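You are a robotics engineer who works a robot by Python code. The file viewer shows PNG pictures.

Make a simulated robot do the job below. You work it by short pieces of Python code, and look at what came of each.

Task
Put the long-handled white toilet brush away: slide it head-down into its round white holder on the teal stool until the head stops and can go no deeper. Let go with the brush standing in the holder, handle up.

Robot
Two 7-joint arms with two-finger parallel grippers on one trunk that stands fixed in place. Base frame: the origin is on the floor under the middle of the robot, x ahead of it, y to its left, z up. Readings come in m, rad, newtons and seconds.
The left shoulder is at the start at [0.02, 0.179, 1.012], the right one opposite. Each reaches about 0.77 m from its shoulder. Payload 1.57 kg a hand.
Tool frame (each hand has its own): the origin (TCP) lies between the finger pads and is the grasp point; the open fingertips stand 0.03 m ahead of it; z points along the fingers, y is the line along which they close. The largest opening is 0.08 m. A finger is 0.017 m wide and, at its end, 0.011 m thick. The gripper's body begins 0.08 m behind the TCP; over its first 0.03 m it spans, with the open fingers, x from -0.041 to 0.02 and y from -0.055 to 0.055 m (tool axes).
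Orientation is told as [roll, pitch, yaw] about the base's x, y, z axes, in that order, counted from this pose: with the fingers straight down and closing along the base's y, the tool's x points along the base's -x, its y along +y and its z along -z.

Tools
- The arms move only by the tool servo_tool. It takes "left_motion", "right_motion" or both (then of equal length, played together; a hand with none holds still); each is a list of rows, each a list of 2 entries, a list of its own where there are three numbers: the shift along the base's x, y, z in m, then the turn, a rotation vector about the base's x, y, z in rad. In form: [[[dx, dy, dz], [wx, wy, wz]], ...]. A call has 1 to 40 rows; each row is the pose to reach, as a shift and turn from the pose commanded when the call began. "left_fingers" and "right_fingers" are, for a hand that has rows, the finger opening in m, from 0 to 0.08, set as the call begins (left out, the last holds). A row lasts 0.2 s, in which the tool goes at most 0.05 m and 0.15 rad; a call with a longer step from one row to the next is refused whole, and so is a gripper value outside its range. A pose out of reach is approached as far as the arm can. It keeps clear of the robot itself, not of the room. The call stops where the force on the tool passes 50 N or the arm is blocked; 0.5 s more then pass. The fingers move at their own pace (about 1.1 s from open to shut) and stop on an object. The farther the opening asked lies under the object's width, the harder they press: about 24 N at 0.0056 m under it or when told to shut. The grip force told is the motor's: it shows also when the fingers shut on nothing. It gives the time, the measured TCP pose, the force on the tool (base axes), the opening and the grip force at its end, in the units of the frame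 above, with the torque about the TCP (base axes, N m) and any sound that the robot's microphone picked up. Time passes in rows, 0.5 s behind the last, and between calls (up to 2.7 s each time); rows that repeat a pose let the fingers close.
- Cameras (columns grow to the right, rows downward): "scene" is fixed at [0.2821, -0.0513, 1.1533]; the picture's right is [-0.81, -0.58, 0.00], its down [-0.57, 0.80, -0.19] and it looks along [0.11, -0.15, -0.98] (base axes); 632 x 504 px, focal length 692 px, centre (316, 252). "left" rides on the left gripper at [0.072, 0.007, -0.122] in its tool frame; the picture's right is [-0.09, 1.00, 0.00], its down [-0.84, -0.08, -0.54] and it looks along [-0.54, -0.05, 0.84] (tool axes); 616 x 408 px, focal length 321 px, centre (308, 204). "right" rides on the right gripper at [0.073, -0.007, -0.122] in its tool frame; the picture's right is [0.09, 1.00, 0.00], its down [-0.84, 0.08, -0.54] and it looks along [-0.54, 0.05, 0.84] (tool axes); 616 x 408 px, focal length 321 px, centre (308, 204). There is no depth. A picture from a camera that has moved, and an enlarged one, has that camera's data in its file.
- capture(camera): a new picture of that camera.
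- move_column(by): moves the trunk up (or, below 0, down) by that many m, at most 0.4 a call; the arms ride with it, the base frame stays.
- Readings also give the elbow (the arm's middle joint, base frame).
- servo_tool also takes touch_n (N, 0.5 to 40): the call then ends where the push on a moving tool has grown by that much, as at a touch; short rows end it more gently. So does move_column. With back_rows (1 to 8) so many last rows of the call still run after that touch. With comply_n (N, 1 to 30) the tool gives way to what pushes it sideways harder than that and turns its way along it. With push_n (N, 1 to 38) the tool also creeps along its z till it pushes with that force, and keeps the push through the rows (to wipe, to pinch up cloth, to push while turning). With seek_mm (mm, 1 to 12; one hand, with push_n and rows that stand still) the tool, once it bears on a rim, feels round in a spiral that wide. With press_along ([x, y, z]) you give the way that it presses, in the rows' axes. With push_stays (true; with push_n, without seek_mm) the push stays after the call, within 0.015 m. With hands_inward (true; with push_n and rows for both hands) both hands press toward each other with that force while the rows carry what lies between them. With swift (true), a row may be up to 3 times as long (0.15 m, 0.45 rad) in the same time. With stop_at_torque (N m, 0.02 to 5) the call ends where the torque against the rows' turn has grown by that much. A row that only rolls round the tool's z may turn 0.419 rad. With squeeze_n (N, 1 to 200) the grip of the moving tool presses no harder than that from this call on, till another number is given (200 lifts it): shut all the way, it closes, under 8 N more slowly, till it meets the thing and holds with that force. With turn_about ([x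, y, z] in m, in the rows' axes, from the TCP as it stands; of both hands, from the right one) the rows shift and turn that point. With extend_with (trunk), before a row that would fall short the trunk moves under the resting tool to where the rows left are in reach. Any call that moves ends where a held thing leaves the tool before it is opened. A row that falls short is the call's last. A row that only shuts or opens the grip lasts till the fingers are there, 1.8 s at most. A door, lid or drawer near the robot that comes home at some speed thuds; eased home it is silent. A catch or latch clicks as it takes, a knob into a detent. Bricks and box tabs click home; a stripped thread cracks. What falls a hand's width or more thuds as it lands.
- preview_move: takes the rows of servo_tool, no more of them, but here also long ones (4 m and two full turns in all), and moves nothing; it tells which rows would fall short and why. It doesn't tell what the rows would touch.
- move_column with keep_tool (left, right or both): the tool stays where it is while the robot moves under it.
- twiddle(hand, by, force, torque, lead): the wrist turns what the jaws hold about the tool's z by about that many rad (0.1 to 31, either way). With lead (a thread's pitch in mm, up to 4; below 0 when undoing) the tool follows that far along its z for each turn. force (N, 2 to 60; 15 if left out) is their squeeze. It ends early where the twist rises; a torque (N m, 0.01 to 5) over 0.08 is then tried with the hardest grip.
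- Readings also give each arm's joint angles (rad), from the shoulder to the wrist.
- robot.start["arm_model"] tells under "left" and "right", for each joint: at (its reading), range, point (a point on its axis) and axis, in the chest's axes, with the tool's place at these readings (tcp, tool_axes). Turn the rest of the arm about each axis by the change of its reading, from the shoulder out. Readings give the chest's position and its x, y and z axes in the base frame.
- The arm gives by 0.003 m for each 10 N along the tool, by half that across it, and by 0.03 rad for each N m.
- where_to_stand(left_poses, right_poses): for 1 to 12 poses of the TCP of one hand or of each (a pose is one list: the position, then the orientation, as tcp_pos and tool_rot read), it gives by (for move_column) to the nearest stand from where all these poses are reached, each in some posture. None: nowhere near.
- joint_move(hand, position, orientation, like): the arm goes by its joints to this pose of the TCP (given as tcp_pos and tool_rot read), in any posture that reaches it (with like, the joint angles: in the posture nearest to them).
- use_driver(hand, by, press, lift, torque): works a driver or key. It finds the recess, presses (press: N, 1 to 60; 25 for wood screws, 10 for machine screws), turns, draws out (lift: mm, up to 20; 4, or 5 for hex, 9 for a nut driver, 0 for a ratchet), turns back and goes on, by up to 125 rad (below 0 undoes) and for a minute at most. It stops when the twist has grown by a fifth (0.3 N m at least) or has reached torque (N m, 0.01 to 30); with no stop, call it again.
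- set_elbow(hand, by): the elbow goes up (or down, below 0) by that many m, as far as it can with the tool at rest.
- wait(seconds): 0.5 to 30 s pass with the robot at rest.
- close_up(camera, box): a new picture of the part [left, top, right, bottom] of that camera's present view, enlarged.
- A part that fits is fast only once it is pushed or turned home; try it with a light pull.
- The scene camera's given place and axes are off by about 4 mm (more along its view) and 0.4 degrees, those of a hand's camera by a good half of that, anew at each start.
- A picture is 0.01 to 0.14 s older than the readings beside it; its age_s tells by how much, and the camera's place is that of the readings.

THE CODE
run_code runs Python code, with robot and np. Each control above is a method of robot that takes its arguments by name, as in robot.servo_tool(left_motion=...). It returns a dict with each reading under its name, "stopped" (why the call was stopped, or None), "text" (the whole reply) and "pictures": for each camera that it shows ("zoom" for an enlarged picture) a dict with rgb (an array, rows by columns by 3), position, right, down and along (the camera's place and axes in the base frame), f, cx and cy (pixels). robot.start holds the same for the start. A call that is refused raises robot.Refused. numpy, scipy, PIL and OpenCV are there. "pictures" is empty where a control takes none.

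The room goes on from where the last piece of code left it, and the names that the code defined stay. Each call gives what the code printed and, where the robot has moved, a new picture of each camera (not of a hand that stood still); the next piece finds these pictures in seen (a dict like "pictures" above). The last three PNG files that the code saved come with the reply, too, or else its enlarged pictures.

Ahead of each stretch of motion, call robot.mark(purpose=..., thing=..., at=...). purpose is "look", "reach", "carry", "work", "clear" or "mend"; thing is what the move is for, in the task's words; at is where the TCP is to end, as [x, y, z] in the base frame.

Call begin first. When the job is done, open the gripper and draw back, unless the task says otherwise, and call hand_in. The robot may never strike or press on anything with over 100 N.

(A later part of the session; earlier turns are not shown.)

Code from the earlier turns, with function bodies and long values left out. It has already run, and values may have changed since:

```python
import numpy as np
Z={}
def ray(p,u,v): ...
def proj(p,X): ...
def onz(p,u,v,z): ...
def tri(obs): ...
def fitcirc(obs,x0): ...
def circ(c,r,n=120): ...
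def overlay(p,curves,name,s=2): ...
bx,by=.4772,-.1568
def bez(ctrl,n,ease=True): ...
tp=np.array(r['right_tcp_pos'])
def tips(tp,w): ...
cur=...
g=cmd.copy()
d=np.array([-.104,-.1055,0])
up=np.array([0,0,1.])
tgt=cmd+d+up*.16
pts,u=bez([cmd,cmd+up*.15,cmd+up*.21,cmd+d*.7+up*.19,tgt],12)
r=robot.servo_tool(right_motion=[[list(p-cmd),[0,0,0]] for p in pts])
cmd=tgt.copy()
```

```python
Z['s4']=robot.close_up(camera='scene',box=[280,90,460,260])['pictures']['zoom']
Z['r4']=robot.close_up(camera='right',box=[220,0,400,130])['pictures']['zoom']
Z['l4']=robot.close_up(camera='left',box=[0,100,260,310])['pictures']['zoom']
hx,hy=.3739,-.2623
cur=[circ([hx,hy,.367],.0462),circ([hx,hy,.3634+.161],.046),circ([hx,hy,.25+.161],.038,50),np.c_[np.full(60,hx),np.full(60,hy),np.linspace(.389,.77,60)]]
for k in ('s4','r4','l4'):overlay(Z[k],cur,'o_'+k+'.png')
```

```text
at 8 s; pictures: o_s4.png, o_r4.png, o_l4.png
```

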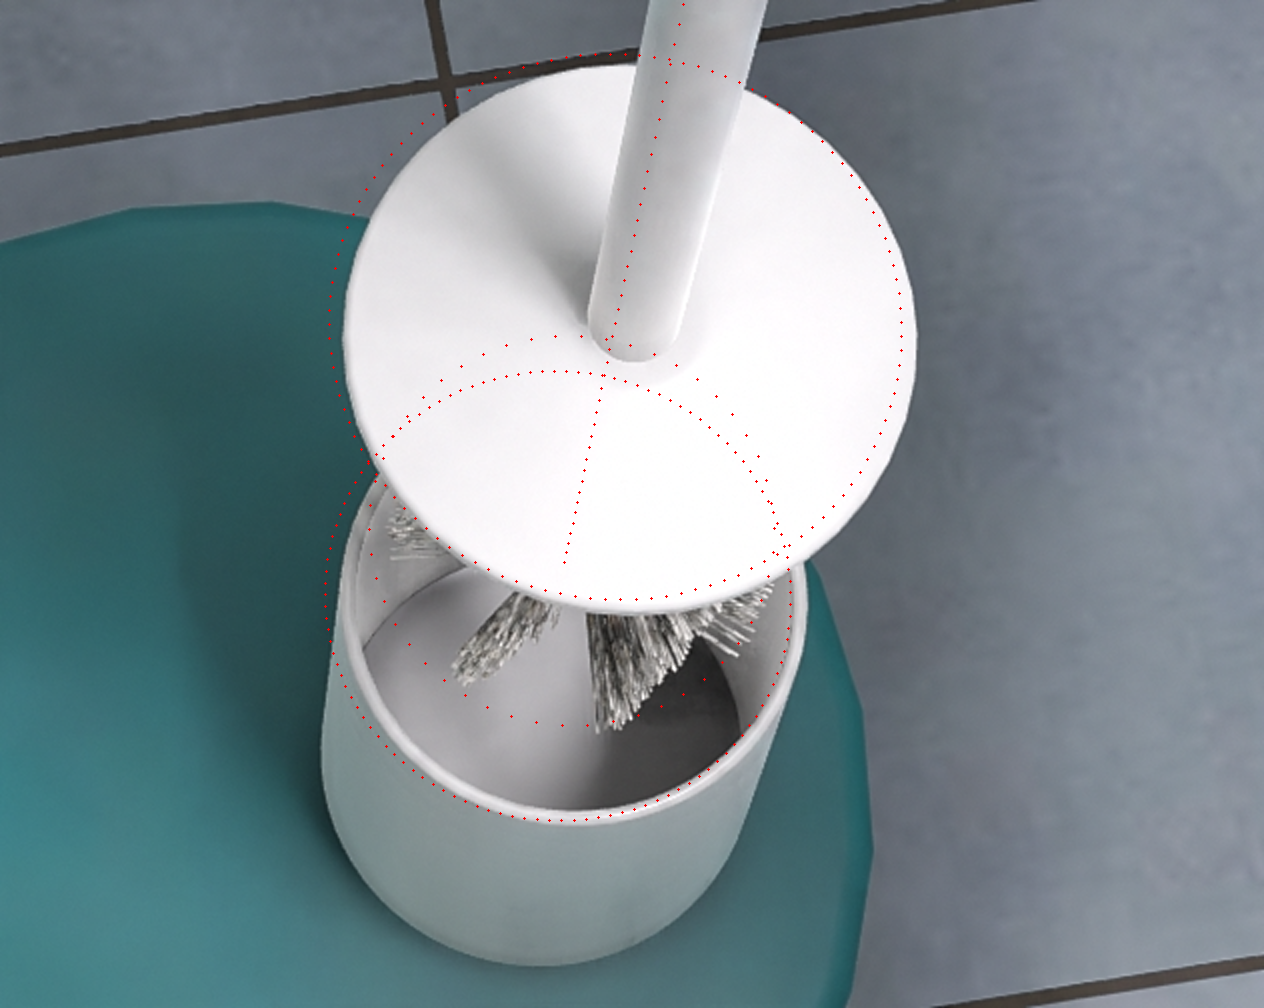

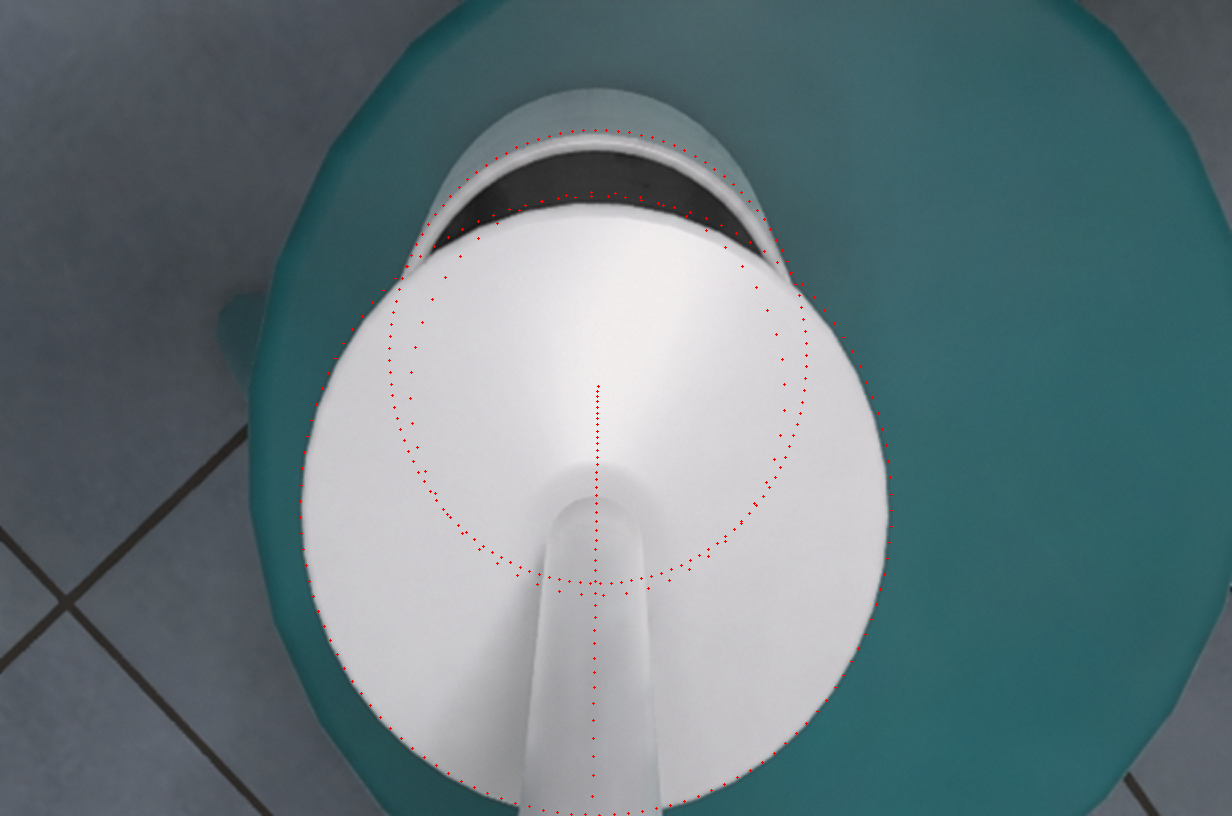

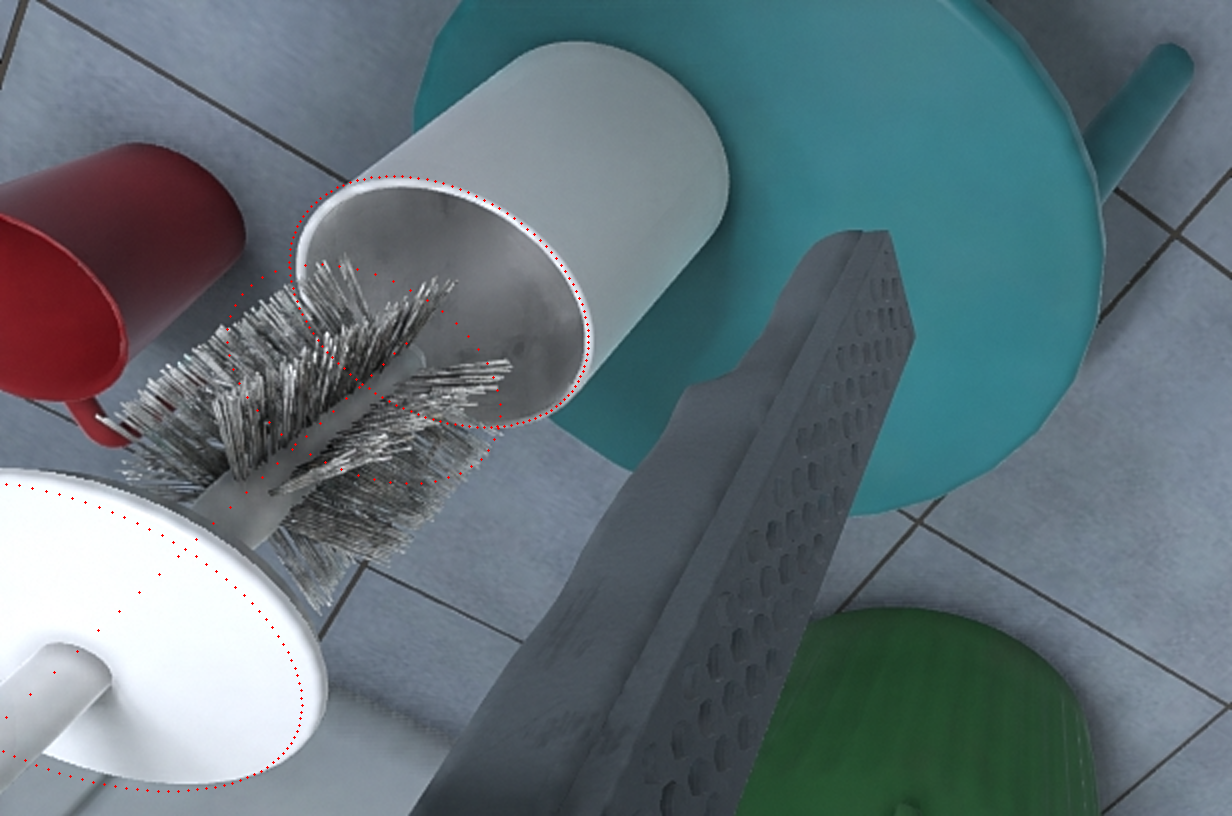

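```python
robot.mark(purpose='carry',thing='toilet brush into its holder',at=list(g+d+up*.005))
tgt=cmd+np.array([0,-.0005,-.125])
pts,u=bez([cmd,tgt],9)
r=robot.servo_tool(right_motion=[[list(p-cmd),[0,0,0]] for p in pts])
cmd=tgt.copy()
print(r['stopped'],r['right_tcp_pos'],r['right_wrist_force'],r['right_torque'])
if r['stopped'] is None and np.linalg.norm(np.array(r['right_wrist_force'])-[0,0,-1.2])<3:
    r=robot.servo_tool(right_motion=[[[0,0,-z],[0,0,0]] for z in [.005,.01,.015,.019,.022,.025,.028,.031,.034,.037,.04]],touch_n=5)
print(r['text'])
```

```text
None [0.376, -0.2633, 0.6051] [-0.4, -0.1, -2.3] [0.0, 0.03, -0.03]
t: 11.5
left_tcp_pos: [0.2785, -0.0036, 0.6048]
left_tool_rot: [-0.001, 0.002, 0.0]
left_wrist_force: [-0.1, -0.1, -0.5]
left_torque: [0.0, -0.01, -0.01]
left_grip_width: 0.0799
left_gripper_force: 0.0
left_joint angles: [0.094, -0.063, -0.62, 1.897, 0.003, -2.011, 0.625]
left_elbow: [0.0703, 0.1456, 0.7237]
right_tcp_pos: [0.3757, -0.2625, 0.5831]
right_tool_rot: [-0.002, 0.003, 0.003]
right_wrist_force: [-0.7, -0.3, 0.4]
right_torque: [-0.02, 0.03, 0.0]
right_grip_width: 0.0232
right_gripper_force: 24.3
right_joint angles: [0.639, 0.909, -1.023, 1.632, 1.028, -1.374, 0.62]
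right_elbow: [0.1491, -0.3964, 0.8612]
right joints allow a turn about the tool's z of: [3.491, -3.665]
trunk travel left (down, up): [-0.065, 0.505]
chest position: [0.0003, -0.0007, 1.012]
chest axes: [[1.0, 0.0, 0.0], [0.0, 1.0, 0.0], [0.0, 0.0, 1.0]]
stopped in row 7 (right hand): the force on the tool changed by as much as was asked; the commanded pose now lies on the row's line, as far along as the tool got
at 11 s; pictures: scene, right
```

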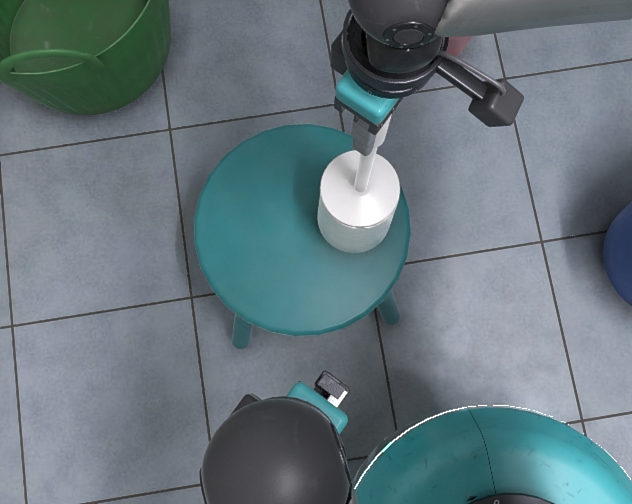

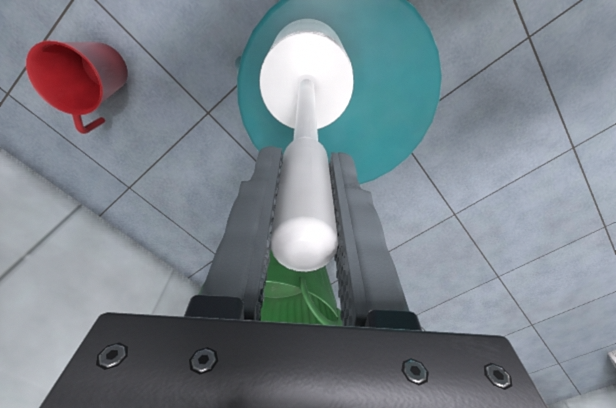

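```python
Z['s5']=robot.close_up(camera='scene',box=[290,130,430,270])['pictures']['zoom']
Z['l5']=robot.close_up(camera='left',box=[50,100,210,230])['pictures']['zoom']
# inner floor height from the start pictures
fl=[(Z['s_h'],[(190,248),(240,204),(295,192),(360,212),(400,252),(417,300)]),(Z['r_h'],[(197,197),(220,208),(248,212),(285,203),(318,180)])]
print(fitcirc(fl,[.372,-.263,.24,.045]))
```

```text
(array([ 0.37106685, -0.26256507,  0.24881393,  0.04516013]), array([ 0.2, -0.3, -0.4, -0.6, -0.1,  0.6,  0.5,  0.5,  0.4, -0.5, -0.3]))
at 11 s; pictures: 026_zoom.png, 027_zoom.png
```

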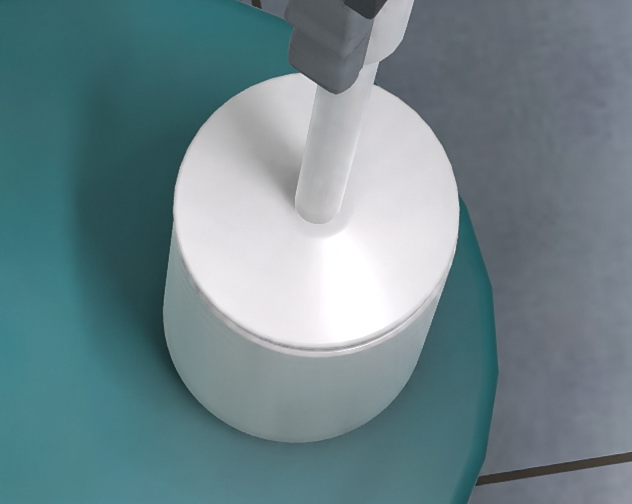

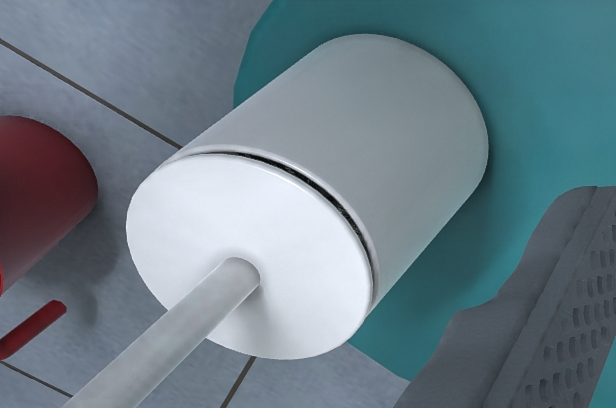

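```python
cur_p=np.array(r['right_tcp_pos'])
end=np.array([-.05,-.03,.14])
robot.mark(purpose='clear',thing='toilet brush',at=list(cur_p+end))
r=robot.servo_tool(right_motion=[[[0,0,0],[0,0,0]]],right_fingers=0.07)
print(r['stopped'],r['right_grip_width'],r['right_wrist_force'])
if r['right_grip_width']>.06:
    pts,u=bez([[0,0,0],[0,0,.09],[0,0,.135],end],7)
    r=robot.servo_tool(right_motion=[[list(p),[0,0,0]] for p in pts])
    print(r['text'])
    robot.close_up(camera='scene',box=[250,50,480,280])
    robot.close_up(camera='left',box=[0,70,300,350])
```

```text
None 0.0698 [-0.2, -0.9, -0.1]
t: 14.3
left_tcp_pos: [0.2786, -0.0037, 0.6048]
left_tool_rot: [-0.001, 0.002, 0.0]
left_wrist_force: [0.1, 0.2, 0.2]
left_torque: [0.0, -0.01, 0.0]
left_grip_width: 0.0799
left_gripper_force: 0.1
left_joint angles: [0.094, -0.063, -0.62, 1.895, 0.003, -2.011, 0.625]
left_elbow: [0.0703, 0.1456, 0.7237]
right_tcp_pos: [0.3266, -0.292, 0.7231]
right_tool_rot: [-0.001, -0.001, 0.004]
right_wrist_force: [-0.1, 1.3, 0.9]
right_torque: [-0.02, -0.01, 0.0]
right_grip_width: 0.0698
right_gripper_force: 0.0
right_joint angles: [0.702, 1.248, -0.846, 2.065, 1.299, -1.587, 0.717]
right_elbow: [0.1074, -0.45, 0.9381]
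right joints allow a turn about the tool's z of: [2.269, -3.665]
trunk travel left (down, up): [-0.065, 0.505]
chest position: [0.0004, -0.0007, 1.012]
chest axes: [[1.0, 0.0, -0.0001], [0.0, 1.0, 0.0], [0.0001, 0.0, 1.0]]
at 14 s; pictures: scene, right, 030_zoom.png, 031_zoom.png
```

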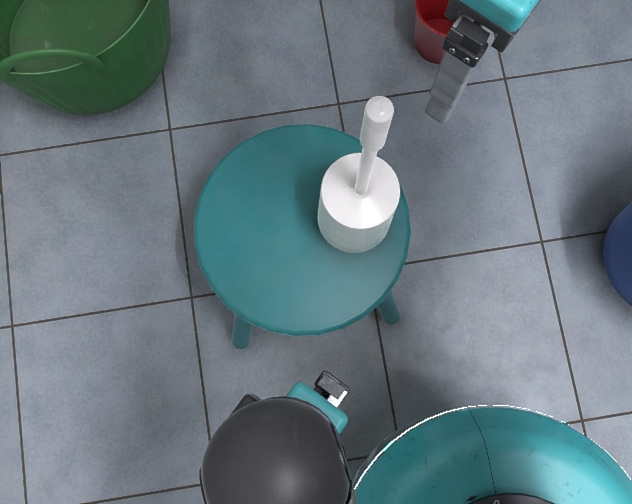

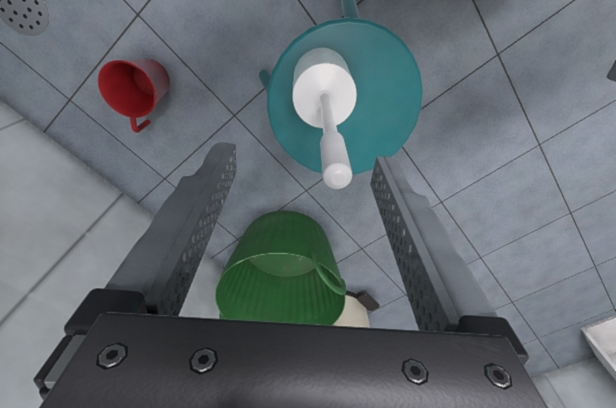

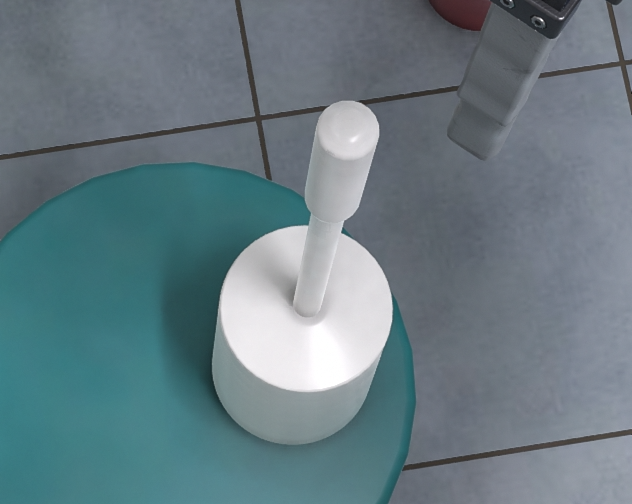

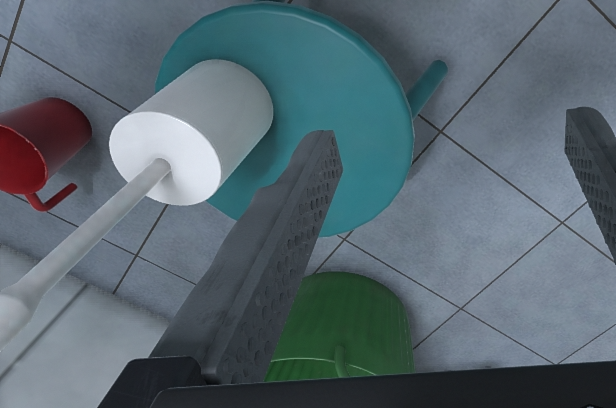

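```python
a=robot.close_up(camera='scene',box=[290,130,430,270])
b=robot.close_up(camera='left',box=[50,100,210,230])
print('top',tri([(seen['scene'],379.5,108),(seen['right'],337.5,177)]))
print('disc',tri([(seen['scene'],362,188),(seen['right'],326,98)]))
```

```text
top (array([ 0.37116229, -0.26329234,  0.61848103]), [np.float64(0.0014258365943237478), np.float64(0.0014258365943238312)])
disc (array([ 0.36953867, -0.26230491,  0.3872772 ]), [np.float64(0.0008492675605107701), np.float64(0.0008492675605107838)])
at 14 s; pictures: 033_zoom.png, 034_zoom.png
```

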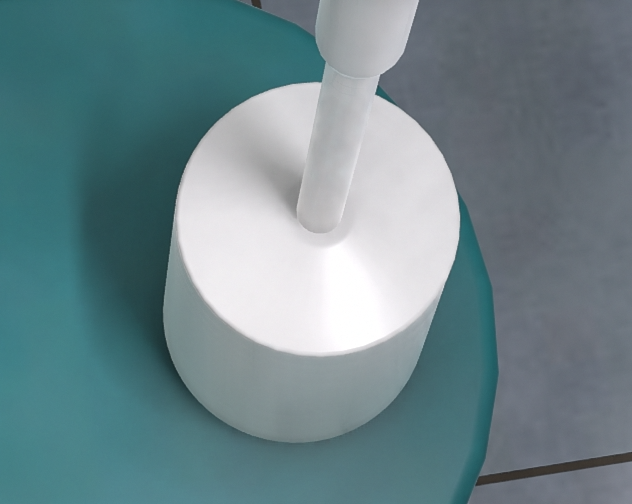

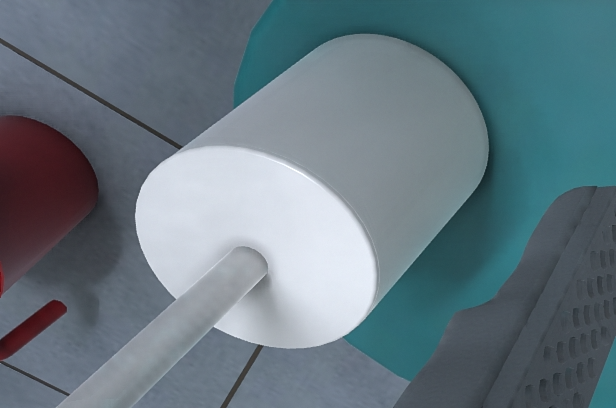

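Request:
hand_in()

```text
Handed in.
```

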